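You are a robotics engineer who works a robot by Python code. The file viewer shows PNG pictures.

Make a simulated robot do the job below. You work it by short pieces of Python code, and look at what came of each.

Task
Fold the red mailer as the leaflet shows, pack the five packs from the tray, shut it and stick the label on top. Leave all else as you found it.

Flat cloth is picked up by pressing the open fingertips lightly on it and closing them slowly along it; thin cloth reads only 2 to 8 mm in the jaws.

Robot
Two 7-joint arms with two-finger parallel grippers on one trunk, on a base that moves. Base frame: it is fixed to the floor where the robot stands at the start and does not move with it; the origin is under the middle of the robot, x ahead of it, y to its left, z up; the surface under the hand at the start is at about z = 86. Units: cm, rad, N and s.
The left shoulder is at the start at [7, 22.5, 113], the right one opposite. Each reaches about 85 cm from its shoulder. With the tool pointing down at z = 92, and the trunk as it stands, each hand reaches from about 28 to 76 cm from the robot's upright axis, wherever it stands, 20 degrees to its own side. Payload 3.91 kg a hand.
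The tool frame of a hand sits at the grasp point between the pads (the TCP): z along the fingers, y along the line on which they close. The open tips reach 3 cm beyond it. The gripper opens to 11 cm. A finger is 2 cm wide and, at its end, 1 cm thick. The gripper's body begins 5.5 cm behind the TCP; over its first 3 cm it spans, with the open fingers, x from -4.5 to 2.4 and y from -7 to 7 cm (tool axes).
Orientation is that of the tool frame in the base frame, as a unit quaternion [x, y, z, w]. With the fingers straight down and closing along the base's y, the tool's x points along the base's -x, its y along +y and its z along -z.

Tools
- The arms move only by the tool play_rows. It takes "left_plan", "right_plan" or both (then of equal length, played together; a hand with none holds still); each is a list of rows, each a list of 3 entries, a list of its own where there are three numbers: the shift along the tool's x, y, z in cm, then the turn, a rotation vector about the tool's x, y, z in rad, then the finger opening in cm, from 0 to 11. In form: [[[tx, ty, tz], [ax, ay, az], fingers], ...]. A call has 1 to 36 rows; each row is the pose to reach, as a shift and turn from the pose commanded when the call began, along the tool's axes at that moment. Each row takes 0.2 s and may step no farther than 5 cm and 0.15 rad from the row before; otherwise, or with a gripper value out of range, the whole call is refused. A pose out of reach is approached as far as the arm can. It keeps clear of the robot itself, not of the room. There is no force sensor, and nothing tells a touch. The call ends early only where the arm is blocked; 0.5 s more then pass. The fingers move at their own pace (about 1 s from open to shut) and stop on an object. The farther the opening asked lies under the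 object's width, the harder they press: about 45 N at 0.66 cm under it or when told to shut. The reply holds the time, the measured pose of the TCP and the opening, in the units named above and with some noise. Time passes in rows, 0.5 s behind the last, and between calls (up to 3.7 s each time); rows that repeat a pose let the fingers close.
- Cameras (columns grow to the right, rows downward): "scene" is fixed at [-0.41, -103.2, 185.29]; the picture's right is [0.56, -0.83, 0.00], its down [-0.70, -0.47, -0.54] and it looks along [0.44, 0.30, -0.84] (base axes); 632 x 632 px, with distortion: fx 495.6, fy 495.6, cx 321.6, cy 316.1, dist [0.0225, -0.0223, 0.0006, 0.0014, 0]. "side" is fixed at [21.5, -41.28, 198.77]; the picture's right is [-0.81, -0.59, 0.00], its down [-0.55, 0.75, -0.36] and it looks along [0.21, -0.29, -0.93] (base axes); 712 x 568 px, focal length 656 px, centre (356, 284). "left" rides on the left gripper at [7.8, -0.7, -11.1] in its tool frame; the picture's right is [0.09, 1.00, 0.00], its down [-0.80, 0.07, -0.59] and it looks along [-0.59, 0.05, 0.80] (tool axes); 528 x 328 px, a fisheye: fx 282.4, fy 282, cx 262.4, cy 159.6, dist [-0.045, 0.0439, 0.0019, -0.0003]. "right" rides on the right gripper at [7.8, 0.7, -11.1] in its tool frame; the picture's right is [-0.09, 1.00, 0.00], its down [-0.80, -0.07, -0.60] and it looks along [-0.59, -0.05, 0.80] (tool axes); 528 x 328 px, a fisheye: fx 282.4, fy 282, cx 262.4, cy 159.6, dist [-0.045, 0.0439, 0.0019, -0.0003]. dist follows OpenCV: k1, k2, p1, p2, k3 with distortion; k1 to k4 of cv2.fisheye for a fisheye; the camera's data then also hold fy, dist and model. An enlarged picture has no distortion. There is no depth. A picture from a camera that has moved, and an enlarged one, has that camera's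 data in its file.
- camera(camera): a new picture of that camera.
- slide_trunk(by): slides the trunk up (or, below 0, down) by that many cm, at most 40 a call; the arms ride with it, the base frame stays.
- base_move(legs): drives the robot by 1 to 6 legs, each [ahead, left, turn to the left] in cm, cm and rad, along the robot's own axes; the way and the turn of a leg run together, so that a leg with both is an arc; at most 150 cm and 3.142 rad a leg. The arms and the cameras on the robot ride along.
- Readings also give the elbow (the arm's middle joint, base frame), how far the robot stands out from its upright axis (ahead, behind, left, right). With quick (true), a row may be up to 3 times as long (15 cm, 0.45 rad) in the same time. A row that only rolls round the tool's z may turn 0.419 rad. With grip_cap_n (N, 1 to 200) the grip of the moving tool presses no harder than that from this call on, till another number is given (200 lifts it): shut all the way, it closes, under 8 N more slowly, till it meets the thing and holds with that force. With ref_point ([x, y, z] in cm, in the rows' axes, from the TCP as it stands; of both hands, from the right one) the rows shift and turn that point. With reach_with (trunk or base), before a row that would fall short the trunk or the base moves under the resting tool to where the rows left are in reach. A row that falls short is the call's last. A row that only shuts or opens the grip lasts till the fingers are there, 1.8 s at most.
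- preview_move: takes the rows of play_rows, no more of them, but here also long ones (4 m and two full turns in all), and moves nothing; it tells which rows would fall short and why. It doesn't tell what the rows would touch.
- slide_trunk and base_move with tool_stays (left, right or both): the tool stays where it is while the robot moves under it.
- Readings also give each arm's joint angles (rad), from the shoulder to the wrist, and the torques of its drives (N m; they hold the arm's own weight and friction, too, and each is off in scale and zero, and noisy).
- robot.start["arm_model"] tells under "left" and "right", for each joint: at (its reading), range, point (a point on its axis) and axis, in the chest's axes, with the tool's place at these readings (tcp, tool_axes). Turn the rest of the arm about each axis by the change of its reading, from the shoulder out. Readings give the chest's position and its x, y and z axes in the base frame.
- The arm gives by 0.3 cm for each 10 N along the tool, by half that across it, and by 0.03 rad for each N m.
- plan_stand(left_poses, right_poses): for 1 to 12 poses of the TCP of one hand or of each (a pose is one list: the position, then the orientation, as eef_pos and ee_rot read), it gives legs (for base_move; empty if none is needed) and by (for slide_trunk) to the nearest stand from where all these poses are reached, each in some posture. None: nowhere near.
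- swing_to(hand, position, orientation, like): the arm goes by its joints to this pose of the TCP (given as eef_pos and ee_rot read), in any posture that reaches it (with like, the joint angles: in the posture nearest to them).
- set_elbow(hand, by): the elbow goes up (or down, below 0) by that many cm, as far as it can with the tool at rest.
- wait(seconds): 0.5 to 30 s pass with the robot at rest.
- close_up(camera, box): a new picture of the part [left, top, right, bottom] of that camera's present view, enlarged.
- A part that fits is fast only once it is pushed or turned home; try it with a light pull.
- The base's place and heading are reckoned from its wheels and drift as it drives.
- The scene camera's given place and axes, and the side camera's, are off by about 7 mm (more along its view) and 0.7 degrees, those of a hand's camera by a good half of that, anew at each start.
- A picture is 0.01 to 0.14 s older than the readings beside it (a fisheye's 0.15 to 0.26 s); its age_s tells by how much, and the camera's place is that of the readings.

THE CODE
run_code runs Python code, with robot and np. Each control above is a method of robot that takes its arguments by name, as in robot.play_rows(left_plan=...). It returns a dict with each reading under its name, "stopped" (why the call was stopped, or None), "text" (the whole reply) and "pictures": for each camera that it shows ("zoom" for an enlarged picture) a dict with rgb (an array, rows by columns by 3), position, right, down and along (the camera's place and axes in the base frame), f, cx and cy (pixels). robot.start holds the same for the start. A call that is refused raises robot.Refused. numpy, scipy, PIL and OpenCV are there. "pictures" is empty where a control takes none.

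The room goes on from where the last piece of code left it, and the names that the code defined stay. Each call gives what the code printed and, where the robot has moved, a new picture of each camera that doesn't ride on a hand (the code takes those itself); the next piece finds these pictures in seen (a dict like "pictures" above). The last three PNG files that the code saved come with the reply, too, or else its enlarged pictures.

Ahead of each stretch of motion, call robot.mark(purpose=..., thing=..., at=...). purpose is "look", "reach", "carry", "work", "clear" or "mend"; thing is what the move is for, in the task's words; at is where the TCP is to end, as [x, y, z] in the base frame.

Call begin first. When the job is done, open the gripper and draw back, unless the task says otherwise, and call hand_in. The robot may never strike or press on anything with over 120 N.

Request:
begin()

```text
The code runs in /workdir/runs/start0.
t: 0.0
left_eef_pos: [44.09, -4.28, 110.02]
left_ee_rot: [0.0, 1.0, 0.001, 0.0]
left_gripper_width: 11.02
left_joint angles: [2.702, -0.054, -2.241, 1.58, -0.773, 1.121, -3.002]
left_joint torques: [12.51, 5.42, 2.4, -7.46, 0.05, -0.07, -0.02]
left_elbow: [20.81, 19.25, 139.67]
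right_eef_pos: [36.36, -49.58, 99.34]
right_ee_rot: [-0.001, 1.0, 0.001, -0.001]
right_gripper_width: 11.0
right_joint angles: [0.154, 2.059, -0.14, 1.838, -1.464, 0.471, 1.792]
right_joint torques: [6.18, 8.5, 6.36, -3.27, -0.03, 0.0, 0.06]
right_elbow: [6.7, -49.18, 126.94]
trunk travel left (down, up): [-62.5, 31.5]
robot x, y, heading: [0.06, 0.17, -0.0]
stands out: [48.7, 26.5, 28.6, 56.6]
chest position: [0.47, -0.32, 113.01]
chest axes: [[1.0, 0.0, -0.003], [0.0, 1.0, 0.0024], [0.003, -0.0024, 1.0]]
at 0 s; pictures: scene, side
```

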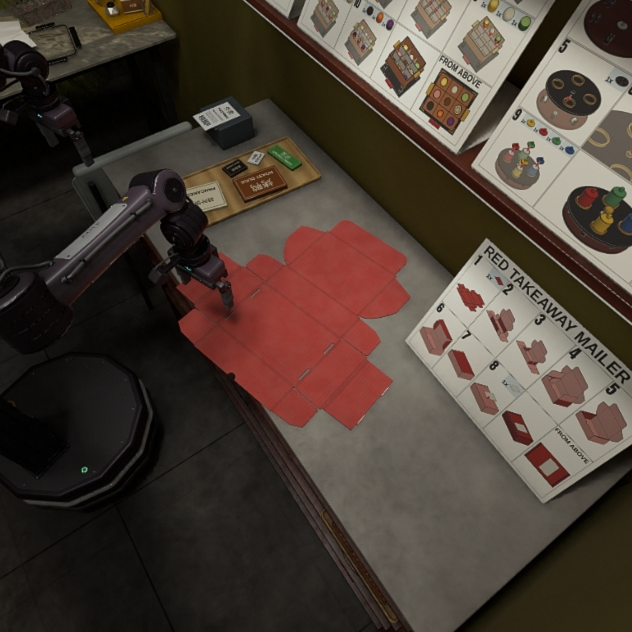

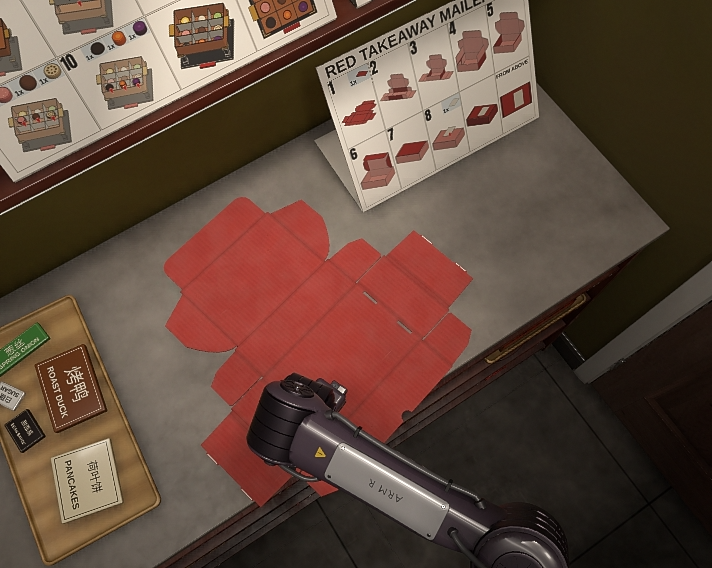

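```python
from PIL import Image
import json
print(robot.start.keys())
for k,v in robot.start['pictures'].items():
    print(k,{a:(b if a!='rgb' else b.shape) for a,b in v.items()})
print(robot.start['arm_model'])
r=robot.close_up(camera='scene',box=[400,230,632,510])
Image.fromarray(r['pictures']['zoom']['rgb']).save('leaf1.png')
print({a:(b if a!='rgb' else b.shape) for a,b in r['pictures']['zoom'].items()})
r=robot.close_up(camera='side',box=[310,0,550,220])
Image.fromarray(r['pictures']['zoom']['rgb']).save('leaf2.png')
print(r['text'])
```

```text
dict_keys(['stopped', 'text', 't', 'left_eef_pos', 'left_ee_rot', 'left_gripper_width', 'left_joint angles', 'left_joint torques', 'left_elbow', 'right_eef_pos', 'right_ee_rot', 'right_gripper_width', 'right_joint angles', 'right_joint torques', 'right_elbow', 'trunk travel left (down, up)', 'robot x, y, heading', 'stands out', 'chest position', 'chest axes', 'pictures', 'arm_model'])
scene {'position': array([  -0.41, -103.2 ,  185.29]), 'right': array([ 0.5597, -0.8287,  0.    ]), 'down': array([-0.6994, -0.4724, -0.5364]), 'along': array([ 0.4445,  0.3002, -0.844 ]), 'f': 495.6, 'cx': 321.6, 'cy': 316.1, 'fy': 495.6, 'dist': array([ 0.0225, -0.0223,  0.0006,  0.0014,  0.    ]), 'model': 'radial', 'age_s': 0.096, 'rgb': (632, 632, 3)}
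right {'position': array([ 28.56, -48.97, 110.74]), 'right': array([8.840e-02, 9.961e-01, 8.000e-04]), 'down': array([ 0.8024, -0.0717,  0.5923]), 'along': array([ 0.59  , -0.0518, -0.8057]), 'f': 282.4, 'cx': 262.4, 'cy': 159.6, 'fy': 282.0, 'dist': array([-0.045 ,  0.0439,  0.0019, -0.0003]), 'model': 'fisheye', 'age_s': 0.169, 'rgb': (328, 528, 3)}
left {'position': array([ 36.43,  -4.86, 121.14]), 'right': array([-0.0894,  0.996 ,  0.0022]), 'down': array([0.801 , 0.0707, 0.5945]), 'along': array([ 0.5919,  0.0549, -0.8041]), 'f': 282.4, 'cx': 262.4, 'cy': 159.6, 'fy': 282.0, 'dist': array([-0.045 ,  0.0439,  0.0019, -0.0003]), 'model': 'fisheye', 'age_s': 0.213, 'rgb': (328, 528, 3)}
side {'position': array([ 21.5 , -41.28, 198.77]), 'right': array([-0.8065, -0.5913,  0.    ]), 'down': array([-0.5515,  0.7522, -0.3606]), 'along': array([ 0.2132, -0.2908, -0.9327]), 'f': 655.7, 'cx': 356.0, 'cy': 284.0, 'age_s': 0.086, 'rgb': (568, 712, 3)}
{'left': {'at': [2.70212, -0.05341, -2.24118, 1.57865, -0.77388, 1.1212, -3.00162], 'range': [[-1.15192, 2.96706], [-0.40143, 2.56563], [-2.56563, 2.56563], [0.03491, 2.51327], [-1.46608, 1.46608], [-2.00713, 2.00713], [-3.00197, 3.00197]], 'point': [[6.66, 15.77, 0.0], [6.66, 22.77, -0.01], [10.46, 22.31, 8.13], [20.41, 19.67, 26.54], [36.72, -2.75, 19.63], [43.42, -3.7, 16.4], [43.44, -3.72, 10.9]], 'axis': [[0.0, -1.0, 0.0024], [-0.9063, 0.001, 0.4227], [-0.4221, 0.0512, -0.9051], [0.7241, 0.6197, -0.3027], [-0.4264, 0.0574, -0.9027], [0.139, 0.9903, -0.0027], [-0.0044, 0.0034, 1.0]], 'slides': [False, False, False, False, False, False, False], 'tcp': [43.5, -3.77, -2.6], 'tool_axes': [[-1.0, -0.0005, -0.0044], [-0.0005, 1.0, -0.0034], [0.0044, -0.0034, -1.0]]}, 'right': {'at': [0.15341, 2.05984, -0.13893, 1.83836, -1.46398, 0.47176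, 1.79263], 'range': [[-1.15192, 2.96706], [-0.40143, 2.56563], [-2.56563, 2.56563], [0.03491, 2.51327], [-1.46608, 1.46608], [-2.00713, 2.00713], [-3.00197, 3.00197]], 'point': [[6.66, -15.23, 0.08], [6.66, -22.23, 0.09], [6.0, -30.16, 4.29], [6.46, -48.81, 14.15], [34.81, -45.69, 12.48], [35.59, -49.04, 5.81], [35.62, -49.06, 0.31]], 'axis': [[0.0, -1.0, 0.0024], [-0.9878, -0.0004, -0.1558], [-0.0732, -0.8816, 0.4662], [0.0006, 0.4674, 0.884], [0.1931, -0.8674, 0.4585], [0.9756, 0.2194, 0.0041], [0.005, -0.0036, -1.0]], 'slides': [False, False, False, False, False, False, False], 'tcp': [35.68, -49.1, -13.19], 'tool_axes': [[-1.0, 0.0006, -0.005], [0.0007, 1.0, -0.0036], [0.005, -0.0036, -1.0]]}}
{'position': array([  -0.41, -103.2 ,  185.29]), 'right': array([ 0.5597, -0.8287,  0.    ]), 'down': array([-0.6994, -0.4724, -0.5364]), 'along': array([ 0.4445,  0.3002, -0.844 ]), 'f': 1122.4, 'cx': -99.2, 'cy': 194.7, 'age_s': 0.096, 'rgb': (632, 632, 3)}
2.58 times; it has an f, cx and cy of its own
at 0 s; pictures: leaf1.png, leaf2.png
```

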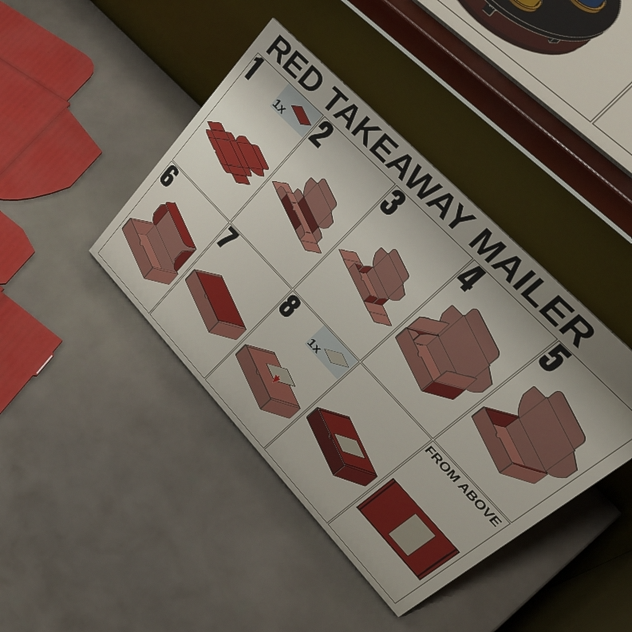

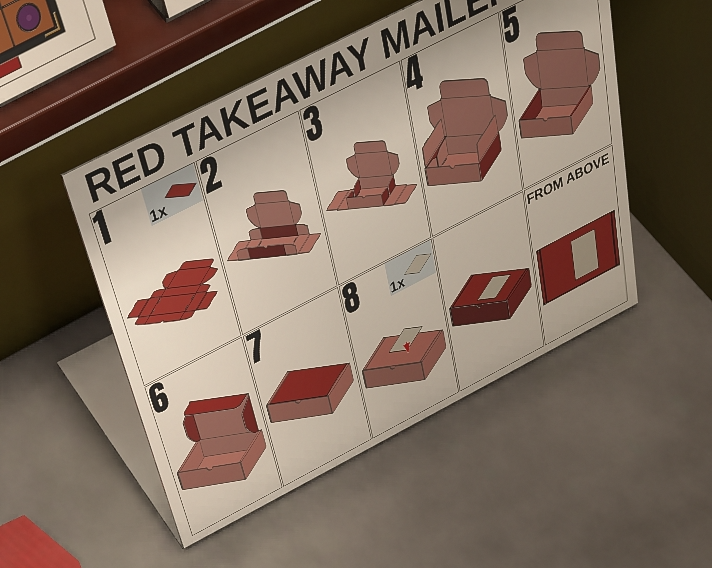

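```python
import cv2
def cu(cam,box,name=None):
    r=robot.close_up(camera=cam,box=box)
    p=r['pictures']['zoom']
    if name: Image.fromarray(p['rgb']).save(name)
    return p
cu('side',[370,40,470,120],'a.png')
cu('side',[440,0,545,85],'b.png')
cu('side',[345,120,445,200],'c.png')
```

```text
at 0 s; pictures: a.png, b.png, c.png
```

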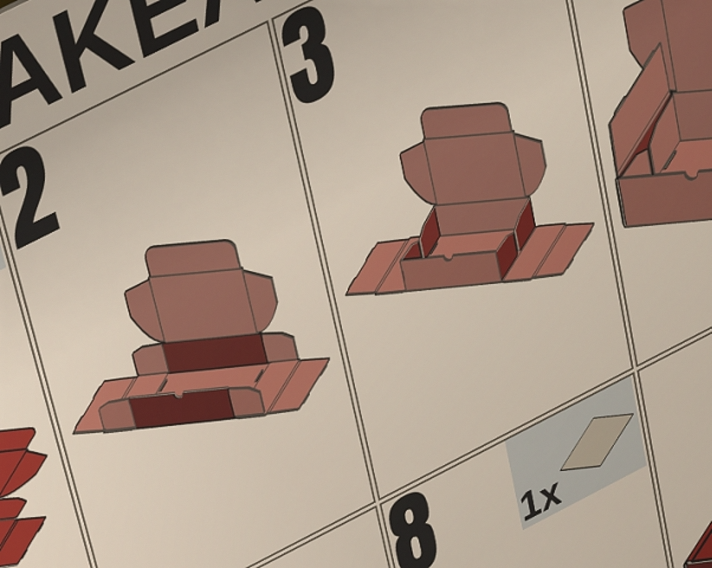

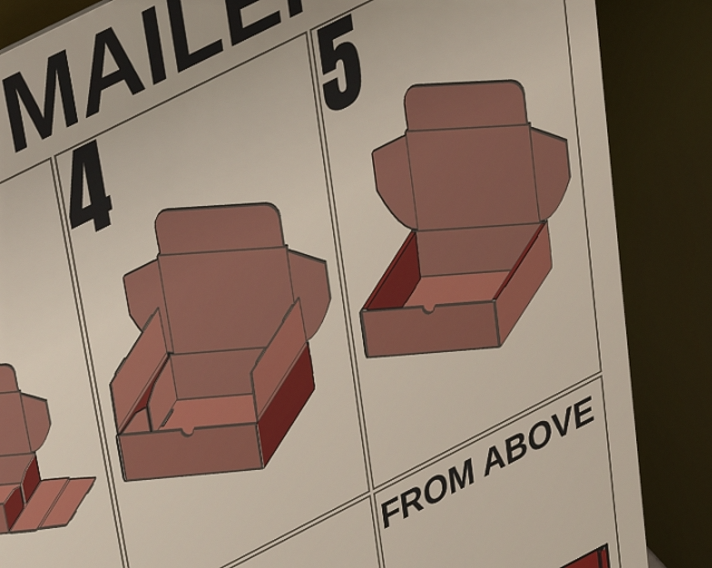

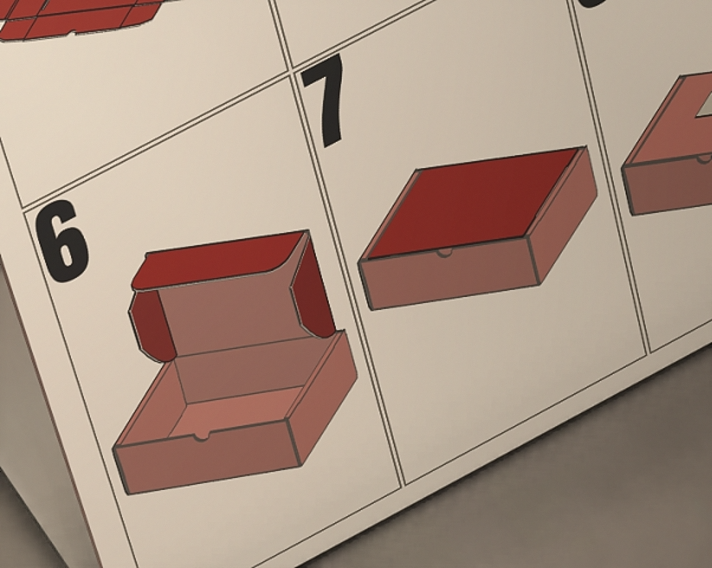

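```python
cu('side',[425,75,545,170],'a.png')
cu('side',[150,180,490,520],'b.png')
cu('scene',[160,200,420,440],'c.png')
```

```text
at 0 s; pictures: a.png, b.png, c.png
```

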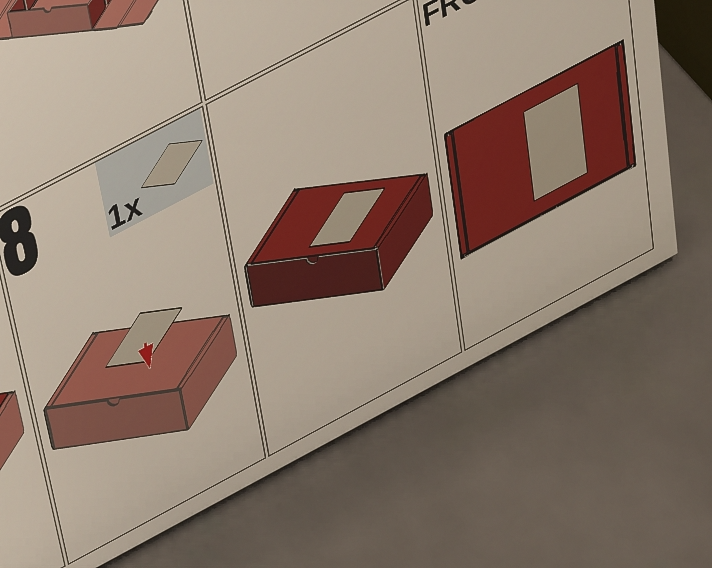

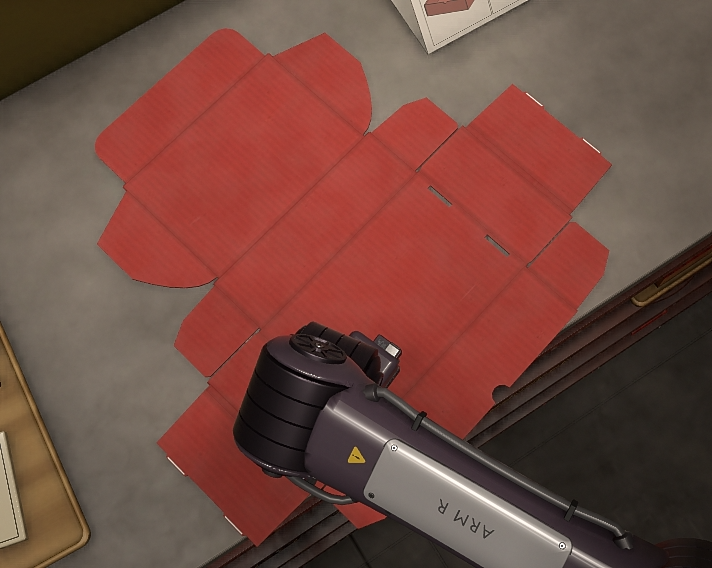

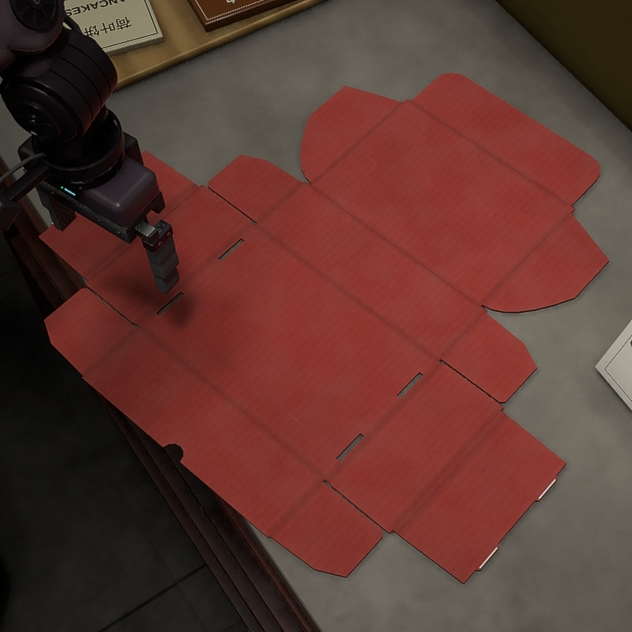

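```python
cu('scene',[170,85,330,235],'a.png')
a=robot.camera(camera='left')['pictures']['left']; b=robot.camera(camera='right')['pictures']['right']
Image.fromarray(np.vstack([a['rgb'],b['rgb']])).resize((1056,1312),Image.LANCZOS).save('b.png')
cu('side',[0,290,200,568],'c.png')
```

```text
at 0 s; pictures: a.png, b.png, c.png
```

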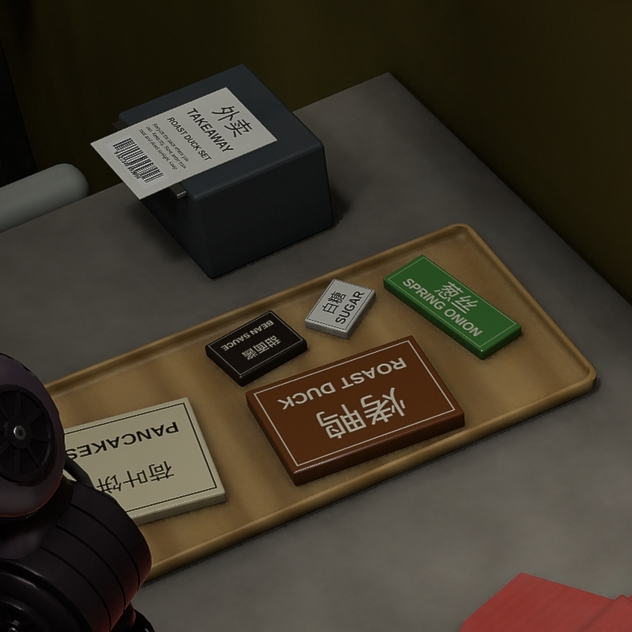

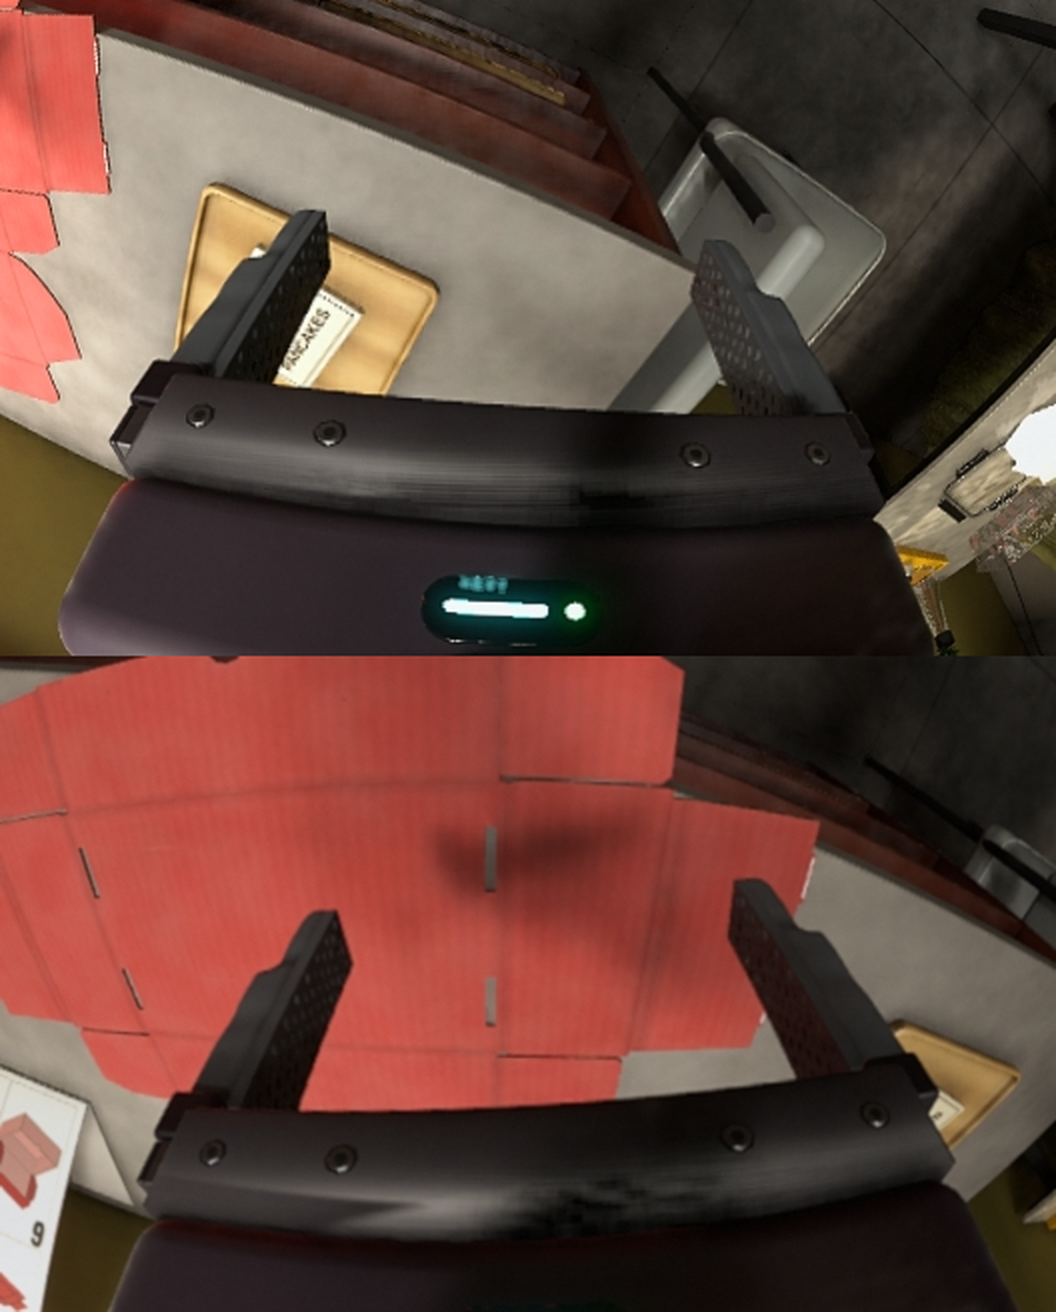

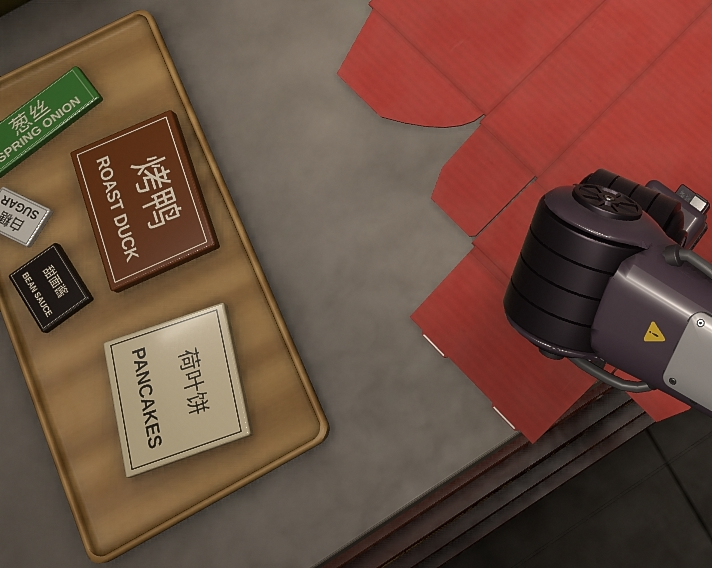

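```python
from scipy.spatial.transform import Rotation as Rot, Slerp
from PIL import ImageDraw
def proj(p,P):
    P=np.asarray(P,float); sh=P.shape[:-1]; P=P.reshape(-1,3)
    d=P-p['position']
    X=d@p['right']; Y=d@p['down']; Z=d@p['along']
    fy=p.get('fy',p['f']); m=p.get('model')
    if m=='fisheye':
        r=np.hypot(X,Y); th=np.arctan2(r,Z); k=p['dist']
        td=th*(1+k[0]*th**2+k[1]*th**4+k[2]*th**6+k[3]*th**8)
        s=td/np.maximum(r,1e-9); x=X*s; y=Y*s
    else:
        x=X/Z; y=Y/Z
        if m=='radial':
            k1,k2,p1,p2,k3=p['dist']; r2=x*x+y*y; g=1+k1*r2+k2*r2**2+k3*r2**3
            x,y=x*g+2*p1*x*y+p2*(r2+2*x*x), y*g+p1*(r2+2*y*y)+2*p2*x*y
    return np.stack([p['f']*x+p['cx'],fy*y+p['cy']],-1).reshape(sh+(2,))
def ray(p,uv):
    u,v=uv; fy=p.get('fy',p['f']); m=p.get('model')
    K=np.array([[p['f'],0,p['cx']],[0,fy,p['cy']],[0,0,1.]])
    if m=='fisheye':
        x,y=cv2.fisheye.undistortPoints(np.array([[[u,v]]],float),K,np.array(p['dist'],float))[0,0]
    elif m=='radial':
        x,y=cv2.undistortPoints(np.array([[[u,v]]],float),K,np.array(p['dist'],float))[0,0]
    else: x,y=(u-p['cx'])/p['f'],(v-p['cy'])/fy
    d=x*p['right']+y*p['down']+p['along']; return d/np.linalg.norm(d)
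def onz(p,uv,z):
    d=ray(p,uv); t=(z-p['position'][2])/d[2]; return p['position']+t*d
def tri(obs):
    A=np.zeros((3,3)); b=np.zeros(3)
    for p,uv in obs:
        d=ray(p,uv); M=np.eye(3)-np.outer(d,d); A+=M; b+=M@p['position']
    X=np.linalg.solve(A,b)
    return X,[float(np.linalg.norm(np.cross(X-p['position'],ray(p,uv)))) for p,uv in obs]
def ortho(p,z,xr,yr,s=10,grid=10):
    # picture up = +x, picture left = +y
    xs=xr[1]-(np.arange(int((xr[1]-xr[0])*s))+.5)/s; ys=yr[1]-(np.arange(int((yr[1]-yr[0])*s))+.5)/s
    XX,YY=np.meshgrid(xs,ys,indexing='ij')
    uv=proj(p,np.stack([XX,YY,np.full_like(XX,z)],-1)).astype(np.float32)
    im=cv2.remap(p['rgb'],uv[...,0],uv[...,1],cv2.INTER_CUBIC)
    im=Image.fromarray(im); d=ImageDraw.Draw(im)
    if grid:
        for x in np.arange(np.ceil(xr[0]/grid)*grid,xr[1],grid):
            d.line([(0,(xr[1]-x)*s),(im.width,(xr[1]-x)*s)],fill=(0,255,255)); d.text((2,(xr[1]-x)*s),'%g'%x,fill=(255,255,0))
        for y in np.arange(np.ceil(yr[0]/grid)*grid,yr[1],grid):
            d.line([((yr[1]-y)*s,0),((yr[1]-y)*s,im.height)],fill=(0,255,255)); d.text(((yr[1]-y)*s+2,2),'%g'%y,fill=(255,255,0))
    return im
S0=robot.camera(camera='scene')['pictures']['scene']; D0=robot.camera(camera='side')['pictures']['side']
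ortho(S0,86,(0,100),(-125,25),8).save('a.png')
ortho(D0,86,(0,100),(-125,25),8).save('b.png')
```

```text
at 0 s; pictures: a.png, b.png
```

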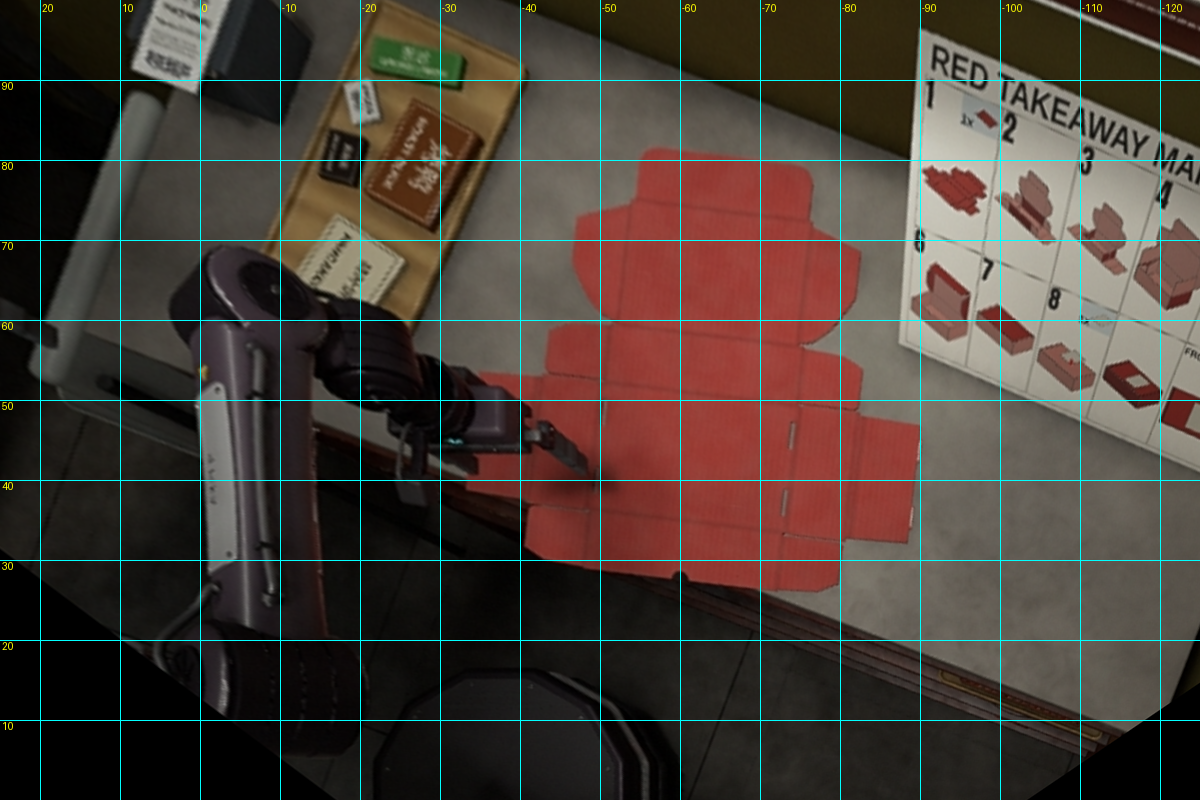

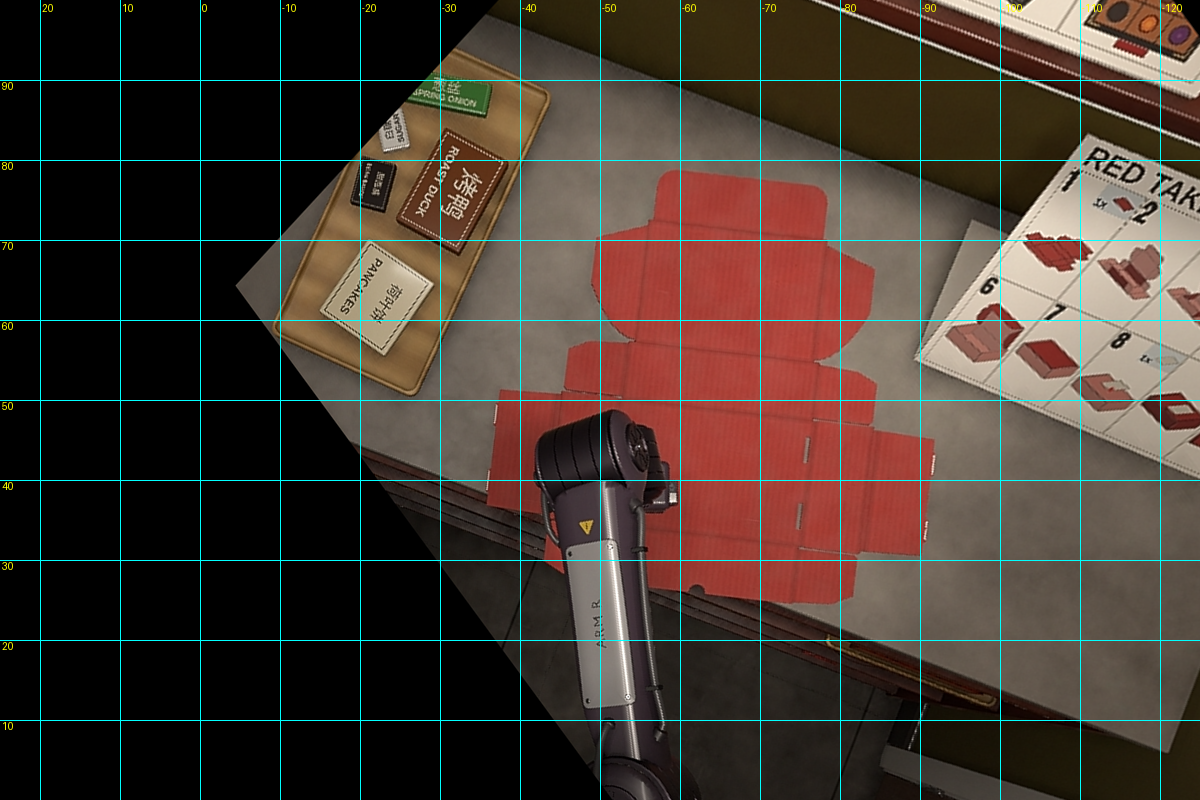

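```python
def mosaic_pics(cam,x0,y0,x1,y1,w,h):
    out=[]
    xs=np.arange(x0,x1,w*0.9); ys=np.arange(y0,y1,h*0.9)
    W,H={'scene':(632,632),'side':(712,568)}.get(cam,(528,328))
    for x in xs:
        for y in ys:
            xx=min(x,W-w); yy=min(y,H-h)
            out.append(cu(cam,[int(xx),int(yy),int(xx+w),int(yy+h)]))
    return out
def ortho_multi(ps,O,ex,ey,ur,vr,s=20):
    # picture right = ex (u), picture up = ey (v)
    us=ur[0]+(np.arange(int((ur[1]-ur[0])*s))+.5)/s; vs=vr[1]-(np.arange(int((vr[1]-vr[0])*s))+.5)/s
    UU,VV=np.meshgrid(us,vs)
    P=np.asarray(O)+UU[...,None]*np.asarray(ex)+VV[...,None]*np.asarray(ey)
    acc=np.zeros(UU.shape+(3,),np.uint8); best=np.full(UU.shape,-1.)
    for p in ps:
        uv=proj(p,P).astype(np.float32); H,W=p['rgb'].shape[:2]
        m=np.minimum(np.minimum(uv[...,0],W-1-uv[...,0]),np.minimum(uv[...,1],H-1-uv[...,1]))
        im=cv2.remap(p['rgb'],uv[...,0],uv[...,1],cv2.INTER_LINEAR)
        k=(m>best)&(m>0); acc[k]=im[k]; best[k]=m[k]
    return acc
def gridim(acc,ur,vr,s,grid=5,gain=1.0):
    im=Image.fromarray(np.clip(acc*gain,0,255).astype(np.uint8)); d=ImageDraw.Draw(im,'RGBA')
    if grid:
        for u in np.arange(np.ceil(ur[0]/grid)*grid,ur[1],grid):
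            d.line([((u-ur[0])*s,0),((u-ur[0])*s,im.height)],fill=(0,255,255,70)); d.text(((u-ur[0])*s+2,2),'%g'%u,fill=(255,255,0))
        for v in np.arange(np.ceil(vr[0]/grid)*grid,vr[1],grid):
            d.line([(0,(vr[1]-v)*s),(im.width,(vr[1]-v)*s)],fill=(0,255,255,70)); d.text((2,(vr[1]-v)*s),'%g'%v,fill=(255,255,0))
    return im
MS=mosaic_pics('scene',160,200,410,430,110,110); MD=mosaic_pics('side',150,185,480,510,125,100)
print(len(MS),len(MD))
a=np.radians(-5); ex=np.array([np.sin(a),-np.cos(a),0]); ey=np.array([np.cos(a),np.sin(a),0])
gridim(ortho_multi(MS,[43,-61.7,86],ex,ey,(-31,31),(-19,41),20),(-31,31),(-19,41),20,5,1.4).save('a.png')
gridim(ortho_multi(MD,[40.7,-63.9,86],ex,ey,(-31,31),(-19,41),20),(-31,31),(-19,41),20,5,1.4).save('b.png')
```

```text
9 12
at 0 s; pictures: a.png, b.png
```

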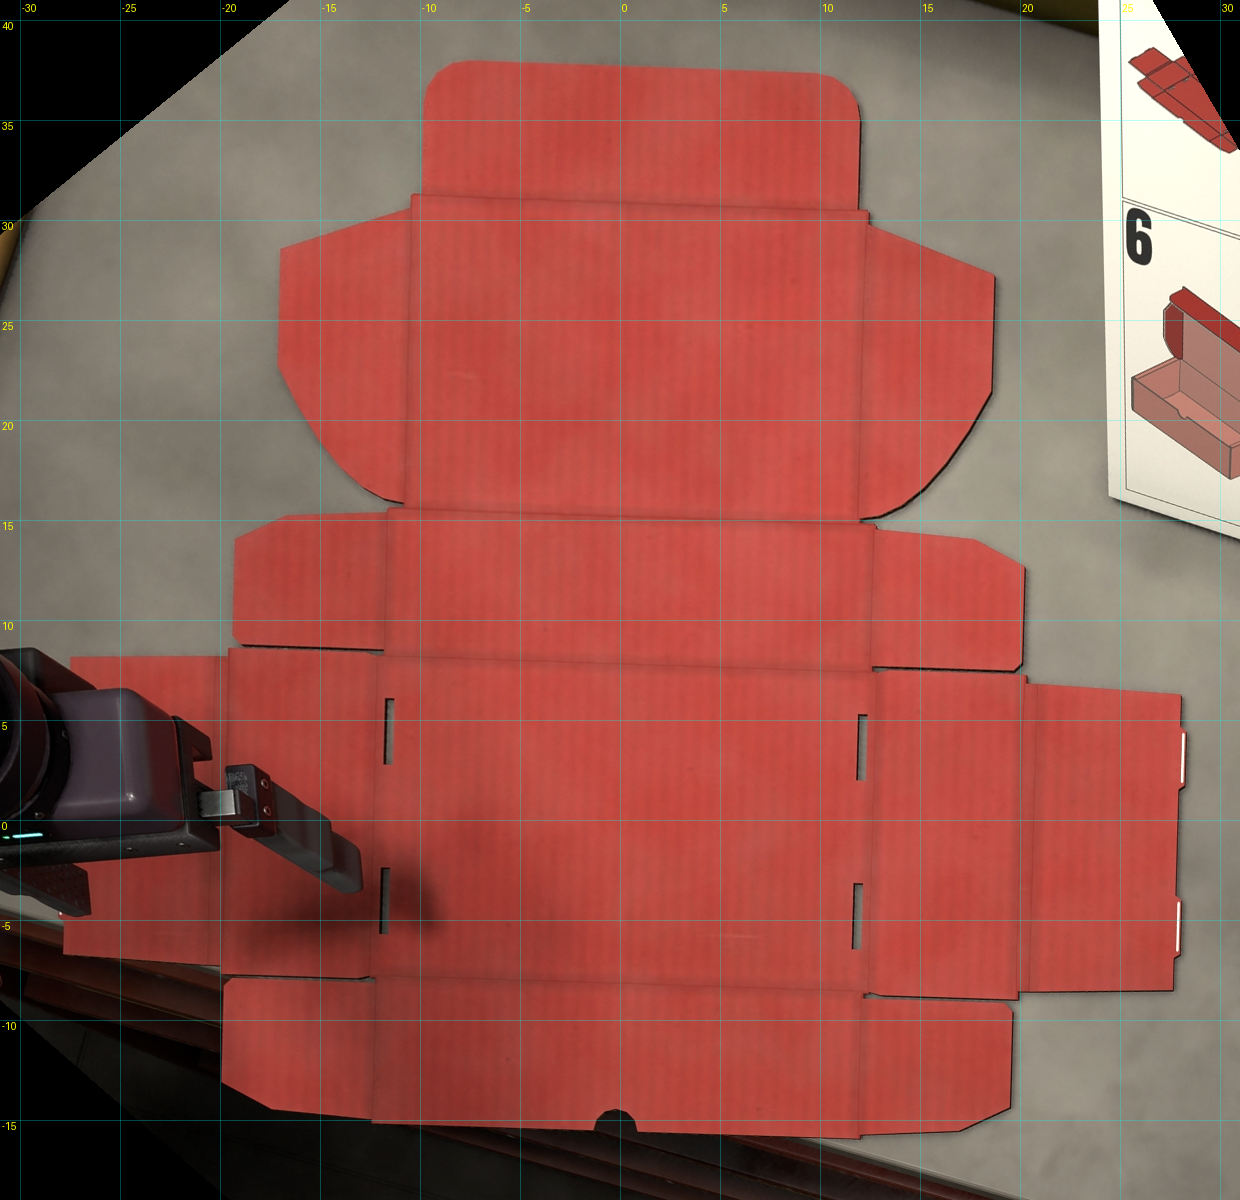

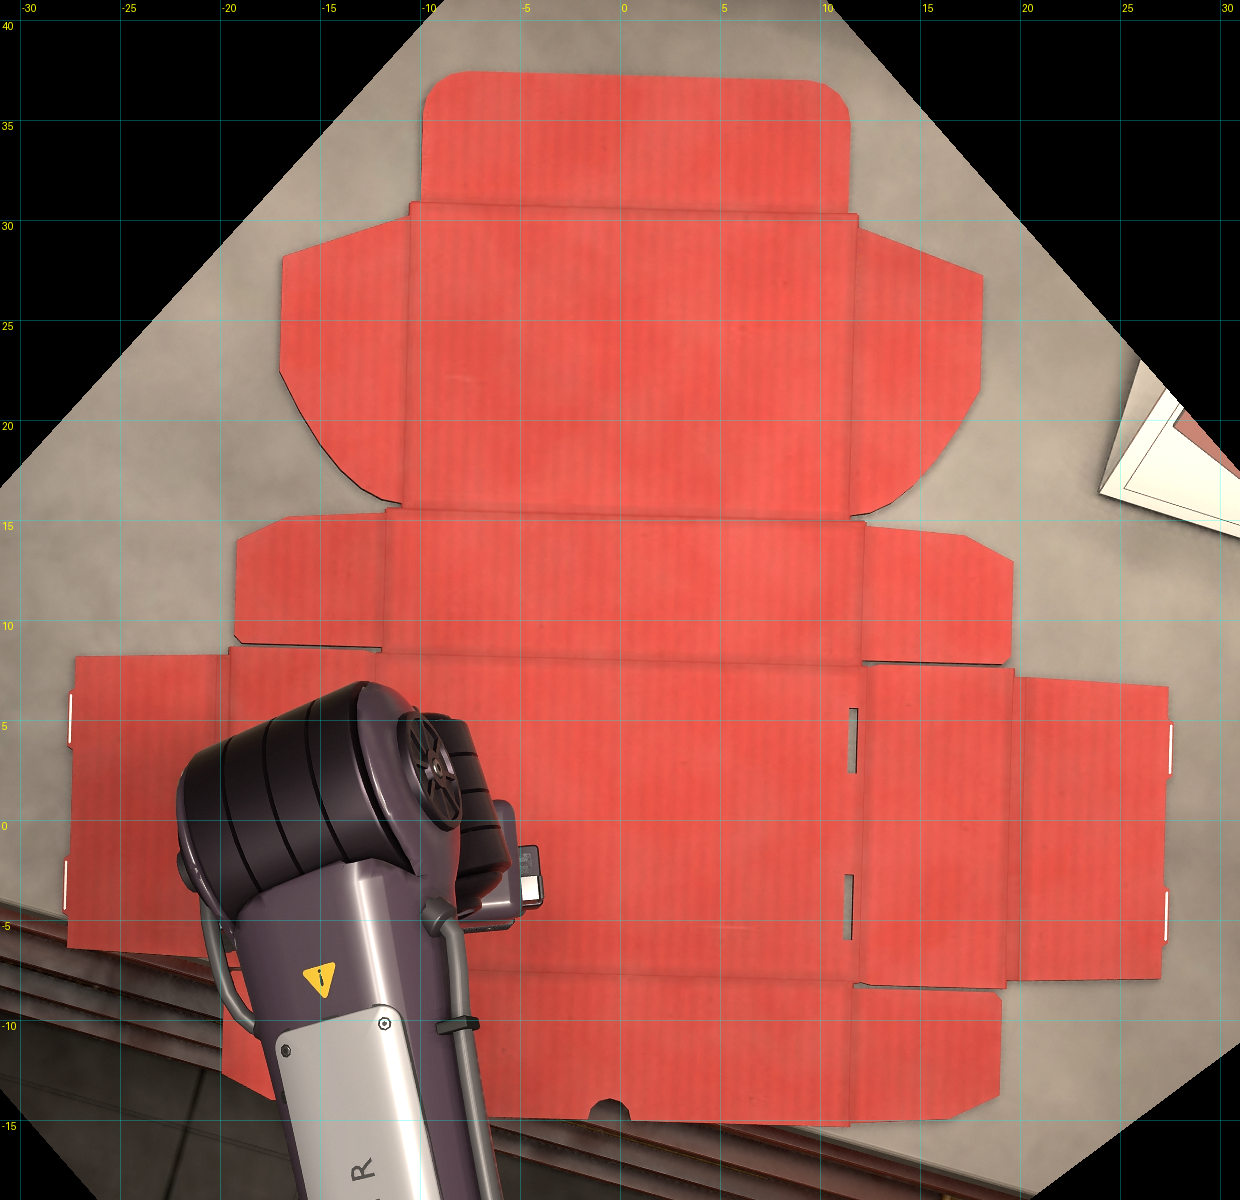

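```python
MR=mosaic_pics('right',0,0,500,240,132,82); ML=mosaic_pics('left',0,0,420,220,132,82)
print(len(MR),len(ML),{a:(b if a!='rgb' else b.shape) for a,b in MR[0].items()})
gridim(ortho_multi(MR,[43,-61.7,86],ex,ey,(-31,31),(-19,41),20),(-31,31),(-19,41),20,5,1.0).save('a.png')
gridim(ortho_multi(ML,[43,-61.7,86],ex,ey,(-62,0),(-19,41),20),(-62,0),(-19,41),20,5,1.0).save('b.png')
```

```text
20 12 {'position': array([ 28.56, -48.97, 110.74]), 'right': array([8.840e-02, 9.961e-01, 8.000e-04]), 'down': array([ 0.8024, -0.0717,  0.5923]), 'along': array([ 0.59  , -0.0518, -0.8057]), 'f': 492.6, 'cx': 783.0, 'cy': 578.4, 'age_s': 0.169, 'rgb': (528, 528, 3)}
at 0 s; pictures: a.png, b.png
```

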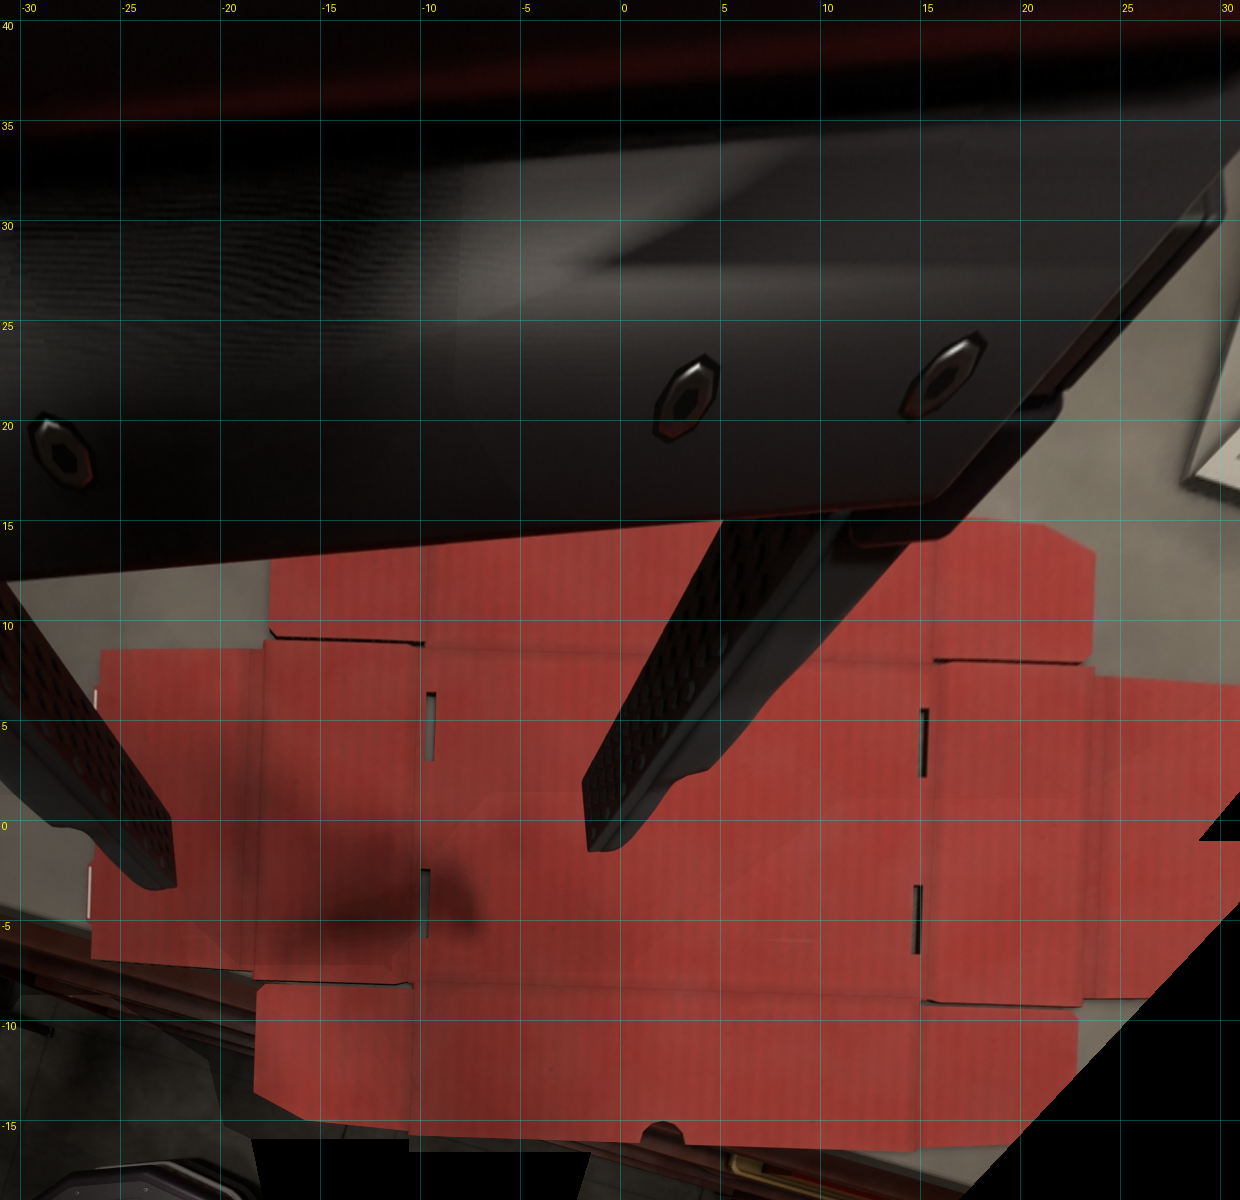

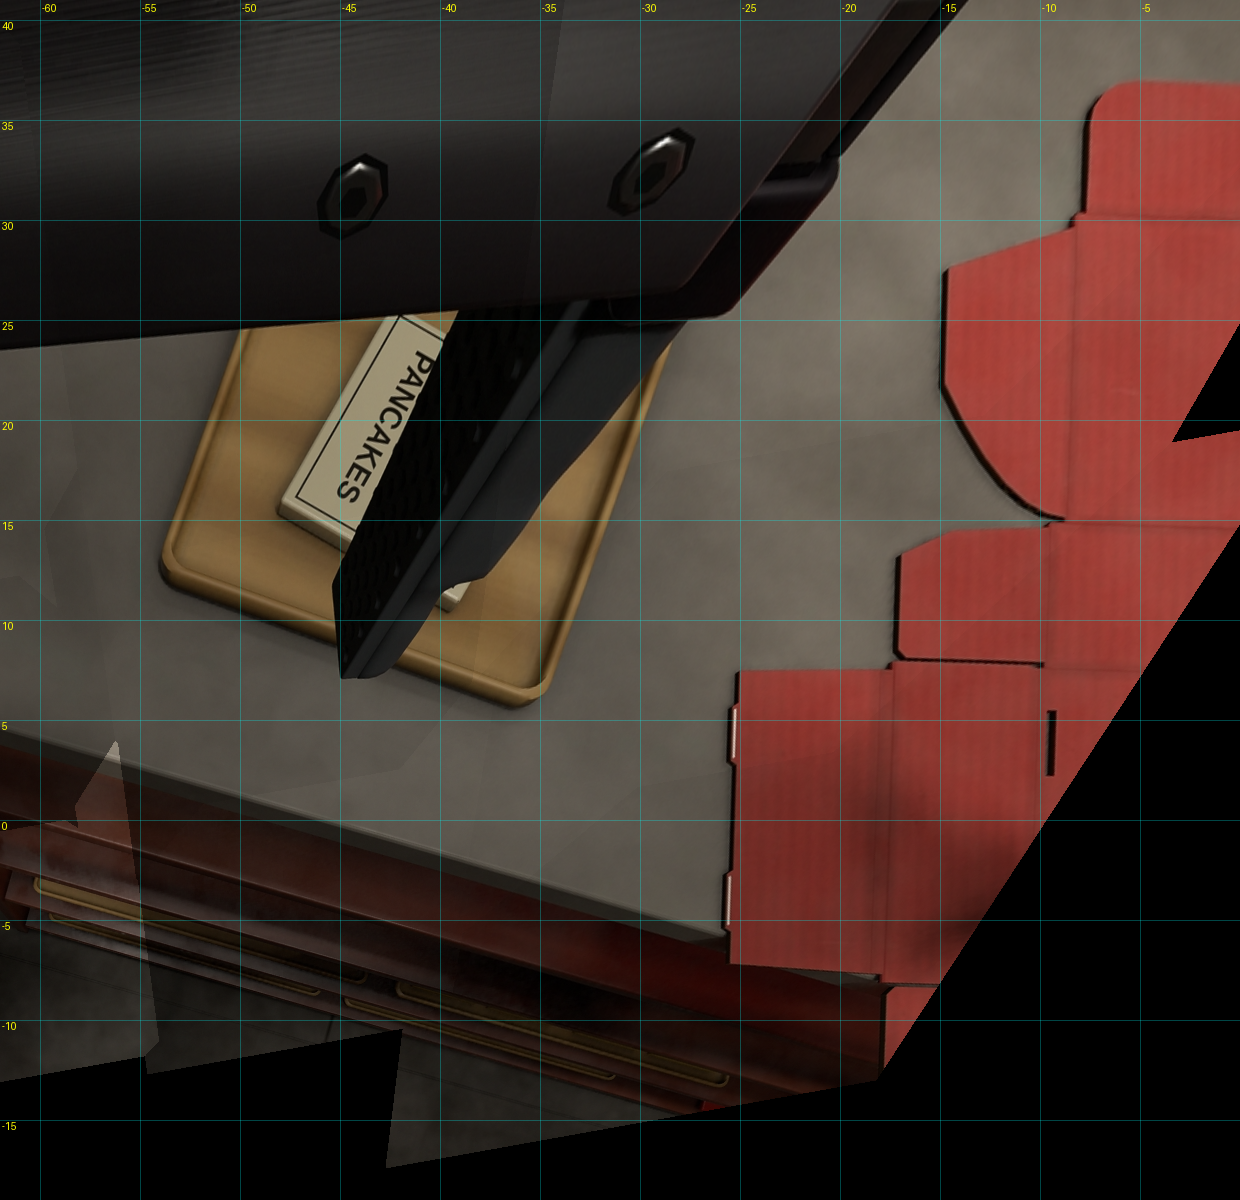

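```python
from scipy.optimize import least_squares
def mp(O,ur,vr,px,s=20): return np.asarray(O,float)+(ur[0]+px[0]/s)*ex+(vr[1]-px[1]/s)*ey
obsS=dict(sLB=(389,731.5),sLF=(385,900.5),sRB=(862,747),sRF=(857,916),notch=(616,1109),lidFL=(412,194),lidFR=(868,210),fL1=(280,249),fL2=(278,367),fR1=(994,274),fR2=(991,392),eBL1=(235,539),eBL2=(286,516),eBR2=(975,539),eBR1=(1024,567),iRB=(1181,695),iRF=(1173,990),iLB=(71,657),iLF=(63,954),wLB=(229,648),wRB=(1026,675),wRF=(1018,999),eFR1=(1010,1107),eFR2=(959,1131),eFL1=(221,1082),eFL2=(271,1109),fwR=(860,1138),fwL=(372,1123))
obsD=dict(sRB=(853,740.5),sRF=(848.5,907),notch=(609.5,1099),lidFL=(410,202),lidFR=(858,214),fL1=(283,256),fL2=(280,371),fR1=(983,275),fR2=(980,391),eBL1=(237,540),eBL2=(287,517),eBR2=(965,535),eBR1=(1013,562),iRB=(1168,687),iRF=(1160,978),iLB=(76,657),iLF=(67,947),wLB=(229,647),wRB=(1014,669),wRF=(1006,988),eFR1=(999,1095),eFR2=(949,1119),eFL1=(222,1072),fwR=(850,1126))
obsR=dict(sLB=(430.5,726.5),sLF=(425,903.5),sRB=(924,742.5),sRF=(917,919.5),notch=(662,1122),eBR2=(1043,525),eBR1=(1095,552),iLB=(101,650),iLF=(91,959),wLB=(264,640),wRB=(1094,667),wRF=(1082,1006),eFL1=(253,1092),eFL2=(305,1120),fwR=(915,1151),fwL=(409,1135))
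obsL=dict(sLB=(1051,743),lidFL=(1076,213),fL1=(948,269),fL2=(945,384),eBL1=(901,555),eBL2=(950,532),iLB=(739,672),iLF=(730,963),wLB=(892,662))
cams0={'scene':MS[0],'side':MD[0],'right':MR[0],'left':ML[0]}
def camdir(p,P):
    d=P-p['position']; d=d/np.linalg.norm(d); return np.array([d@p['right'],d@p['down'],d@p['along']])
OBS=[]
for c,o,O,ur in [('scene',obsS,[43,-61.7,86],(-31,31)),('side',obsD,[40.7,-63.9,86],(-31,31)),('right',obsR,[43,-61.7,86],(-31,31)),('left',obsL,[43,-61.7,86],(-62,0))]:
    for k,px in o.items(): OBS.append((c,k,camdir(cams0[c],mp(O,ur,(-19,41),px))))
st=robot.start
def pose(r,h): return np.array(r[h+'_eef_pos'],float),Rot.from_quat(r[h+'_ee_rot']).as_matrix()
pR,RR=pose(st,'right'); pL,RL=pose(st,'left')
FO=[('right',pR+RR@[1,-5.5,3],camdir(MR[0],mp([43,-61.7,86],(-31,31),(-19,41),(587,851)))),
    ('right',pR+RR@[-1,-5.5,3],camdir(MR[0],mp([43,-61.7,86],(-31,31),(-19,41),(582,782)))),
    ('right',pR+RR@[1,5.5,3],camdir(MR[0],mp([43,-61.7,86],(-31,31),(-19,41),(177,886)))),
    ('right',pR+RR@[-1,5.5,3],camdir(MR[0],mp([43,-61.7,86],(-31,31),(-19,41),(171,817)))),
    ('left',pL+RL@[1,-5.5,3],camdir(ML[0],mp([43,-61.7,86],(-62,0),(-19,41),(340,678)))),
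    ('left',pL+RL@[-1,-5.5,3],camdir(ML[0],mp([43,-61.7,86],(-62,0),(-19,41),(332,586))))]
names=list(obsS); cn=['scene','side','right','left']
def camM(p): return np.stack([p['right'],p['down'],p['along']],1)
def res(x,usef=True):
    C={}; r=[]
    for i,c in enumerate(cn):
        d=x[6*i:6*i+6]; C[c]=(cams0[c]['position']+d[:3],Rot.from_rotvec(d[3:]).as_matrix()@camM(cams0[c]))
        sp,sa=((0.6,0.009) if i<2 else (0.3,0.005)); r+=list(d[:3]/sp)+list(d[3:]/sa)
    z=x[24]; pts=x[25:].reshape(-1,2)
    for c,k,v in OBS:
        P=np.r_[pts[names.index(k)],z]; d=P-C[c][0]; n=np.linalg.norm(d)
        r+=list((C[c][1].T@d/n-v)*n/0.05)
    if usef:
        for c,P,v in FO:
            d=P-C[c][0]; n=np.linalg.norm(d); r+=list((C[c][1].T@d/n-v)*n/0.15)
    return np.array(r)
x0=np.r_[np.zeros(24),86,np.array([mp([43,-61.7,86],(-31,31),(-19,41),obsS[k])[:2] for k in names]).ravel()]
for uf in (False,True):
    s=least_squares(res,x0,args=(uf,)); x=s.x
    cov=np.linalg.inv(s.jac.T@s.jac)
    print('z',x[24],np.sqrt(cov[24,24]),'cost',s.cost, 'sd xy',np.sqrt(cov[25,25]),np.sqrt(cov[26,26])); print(np.round(x[:24].reshape(4,6),3))
PT={k:x[25+2*i:27+2*i] for i,k in enumerate(names)}
print(np.round(res(x)[-18:]*0.15,2))
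cen=(PT['sLB']+PT['sLF']+PT['sRB']+PT['sRF'])/4
u=PT['iRB']+PT['iRF']-PT['iLB']-PT['iLF']; u/=np.linalg.norm(u); v=np.array([-u[1],u[0]])
print(cen,u,v,np.degrees(np.arctan2(v[1],v[0])))
for k in names: print(k,np.round([(PT[k]-cen)@u,(PT[k]-cen)@v],2))
```

```text
z 86.90488765720042 0.28906620411715744 cost 12.373399412991612 sd xy 0.2389496511304961 0.22413914771303406
[[ 0.334  0.128 -0.199 -0.008  0.008 -0.003]
 [ 0.3    0.047  0.214  0.003 -0.006 -0.003]
 [ 0.031 -0.001 -0.494  0.001  0.005  0.001]
 [-0.19  -0.042  0.49  -0.003  0.002 -0.002]]
z 86.23051317565518 0.15885405271798395 cost 17.702055647460877 sd xy 0.12396086490824938 0.09115039544498253
[[ 0.03  -0.487 -0.077 -0.009  0.008 -0.001]
 [ 0.095 -0.039  0.389  0.002 -0.006 -0.002]
 [-0.123 -0.212 -0.984  0.001  0.005  0.002]
 [-0.302  0.179  0.152 -0.003  0.003 -0.002]]
[-0.02 -0.06 -0.01  0.04  0.05  0.01 -0.11 -0.08  0.03 -0.12  0.04  0.05
  0.08 -0.11  0.01  0.09  0.    0.03]
[ 41.66165212 -63.6968515 ] [-0.11788679 -0.99302704] [ 0.99302704 -0.11788679] -6.770158734976816
sLB [-11.66   4.18]
sLF [-11.65  -4.17]
sRB [11.66  4.17]
sRF [11.65 -4.18]
notch [ -0.03 -14.13]
lidFL [-11.26  30.64]
lidFR [11.21 30.64]
fL1 [-17.59  27.69]
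fL2 [-17.57  21.92]
fR1 [17.53 27.72]
fR2 [17.54 21.9 ]
eBL1 [-19.47  13.37]
eBL2 [-17.01  14.6 ]
eBR2 [16.96 14.63]
eBR1 [19.41 13.36]
iRB [27.34  7.29]
iRF [27.34 -7.31]
iLB [-27.38   7.28]
iLF [-27.41  -7.31]
wLB [-19.69   8.01]
wRB [19.62  8.  ]
wRF [19.67 -8.01]
eFR1 [ 19.44 -13.38]
eFR2 [ 16.96 -14.65]
eFL1 [-19.49 -13.37]
eFL2 [-17.01 -14.63]
fwR [ 12.04 -15.15]
fwL [-12.03 -15.17]
at 0 s; pictures: none, as the robot has not moved
```

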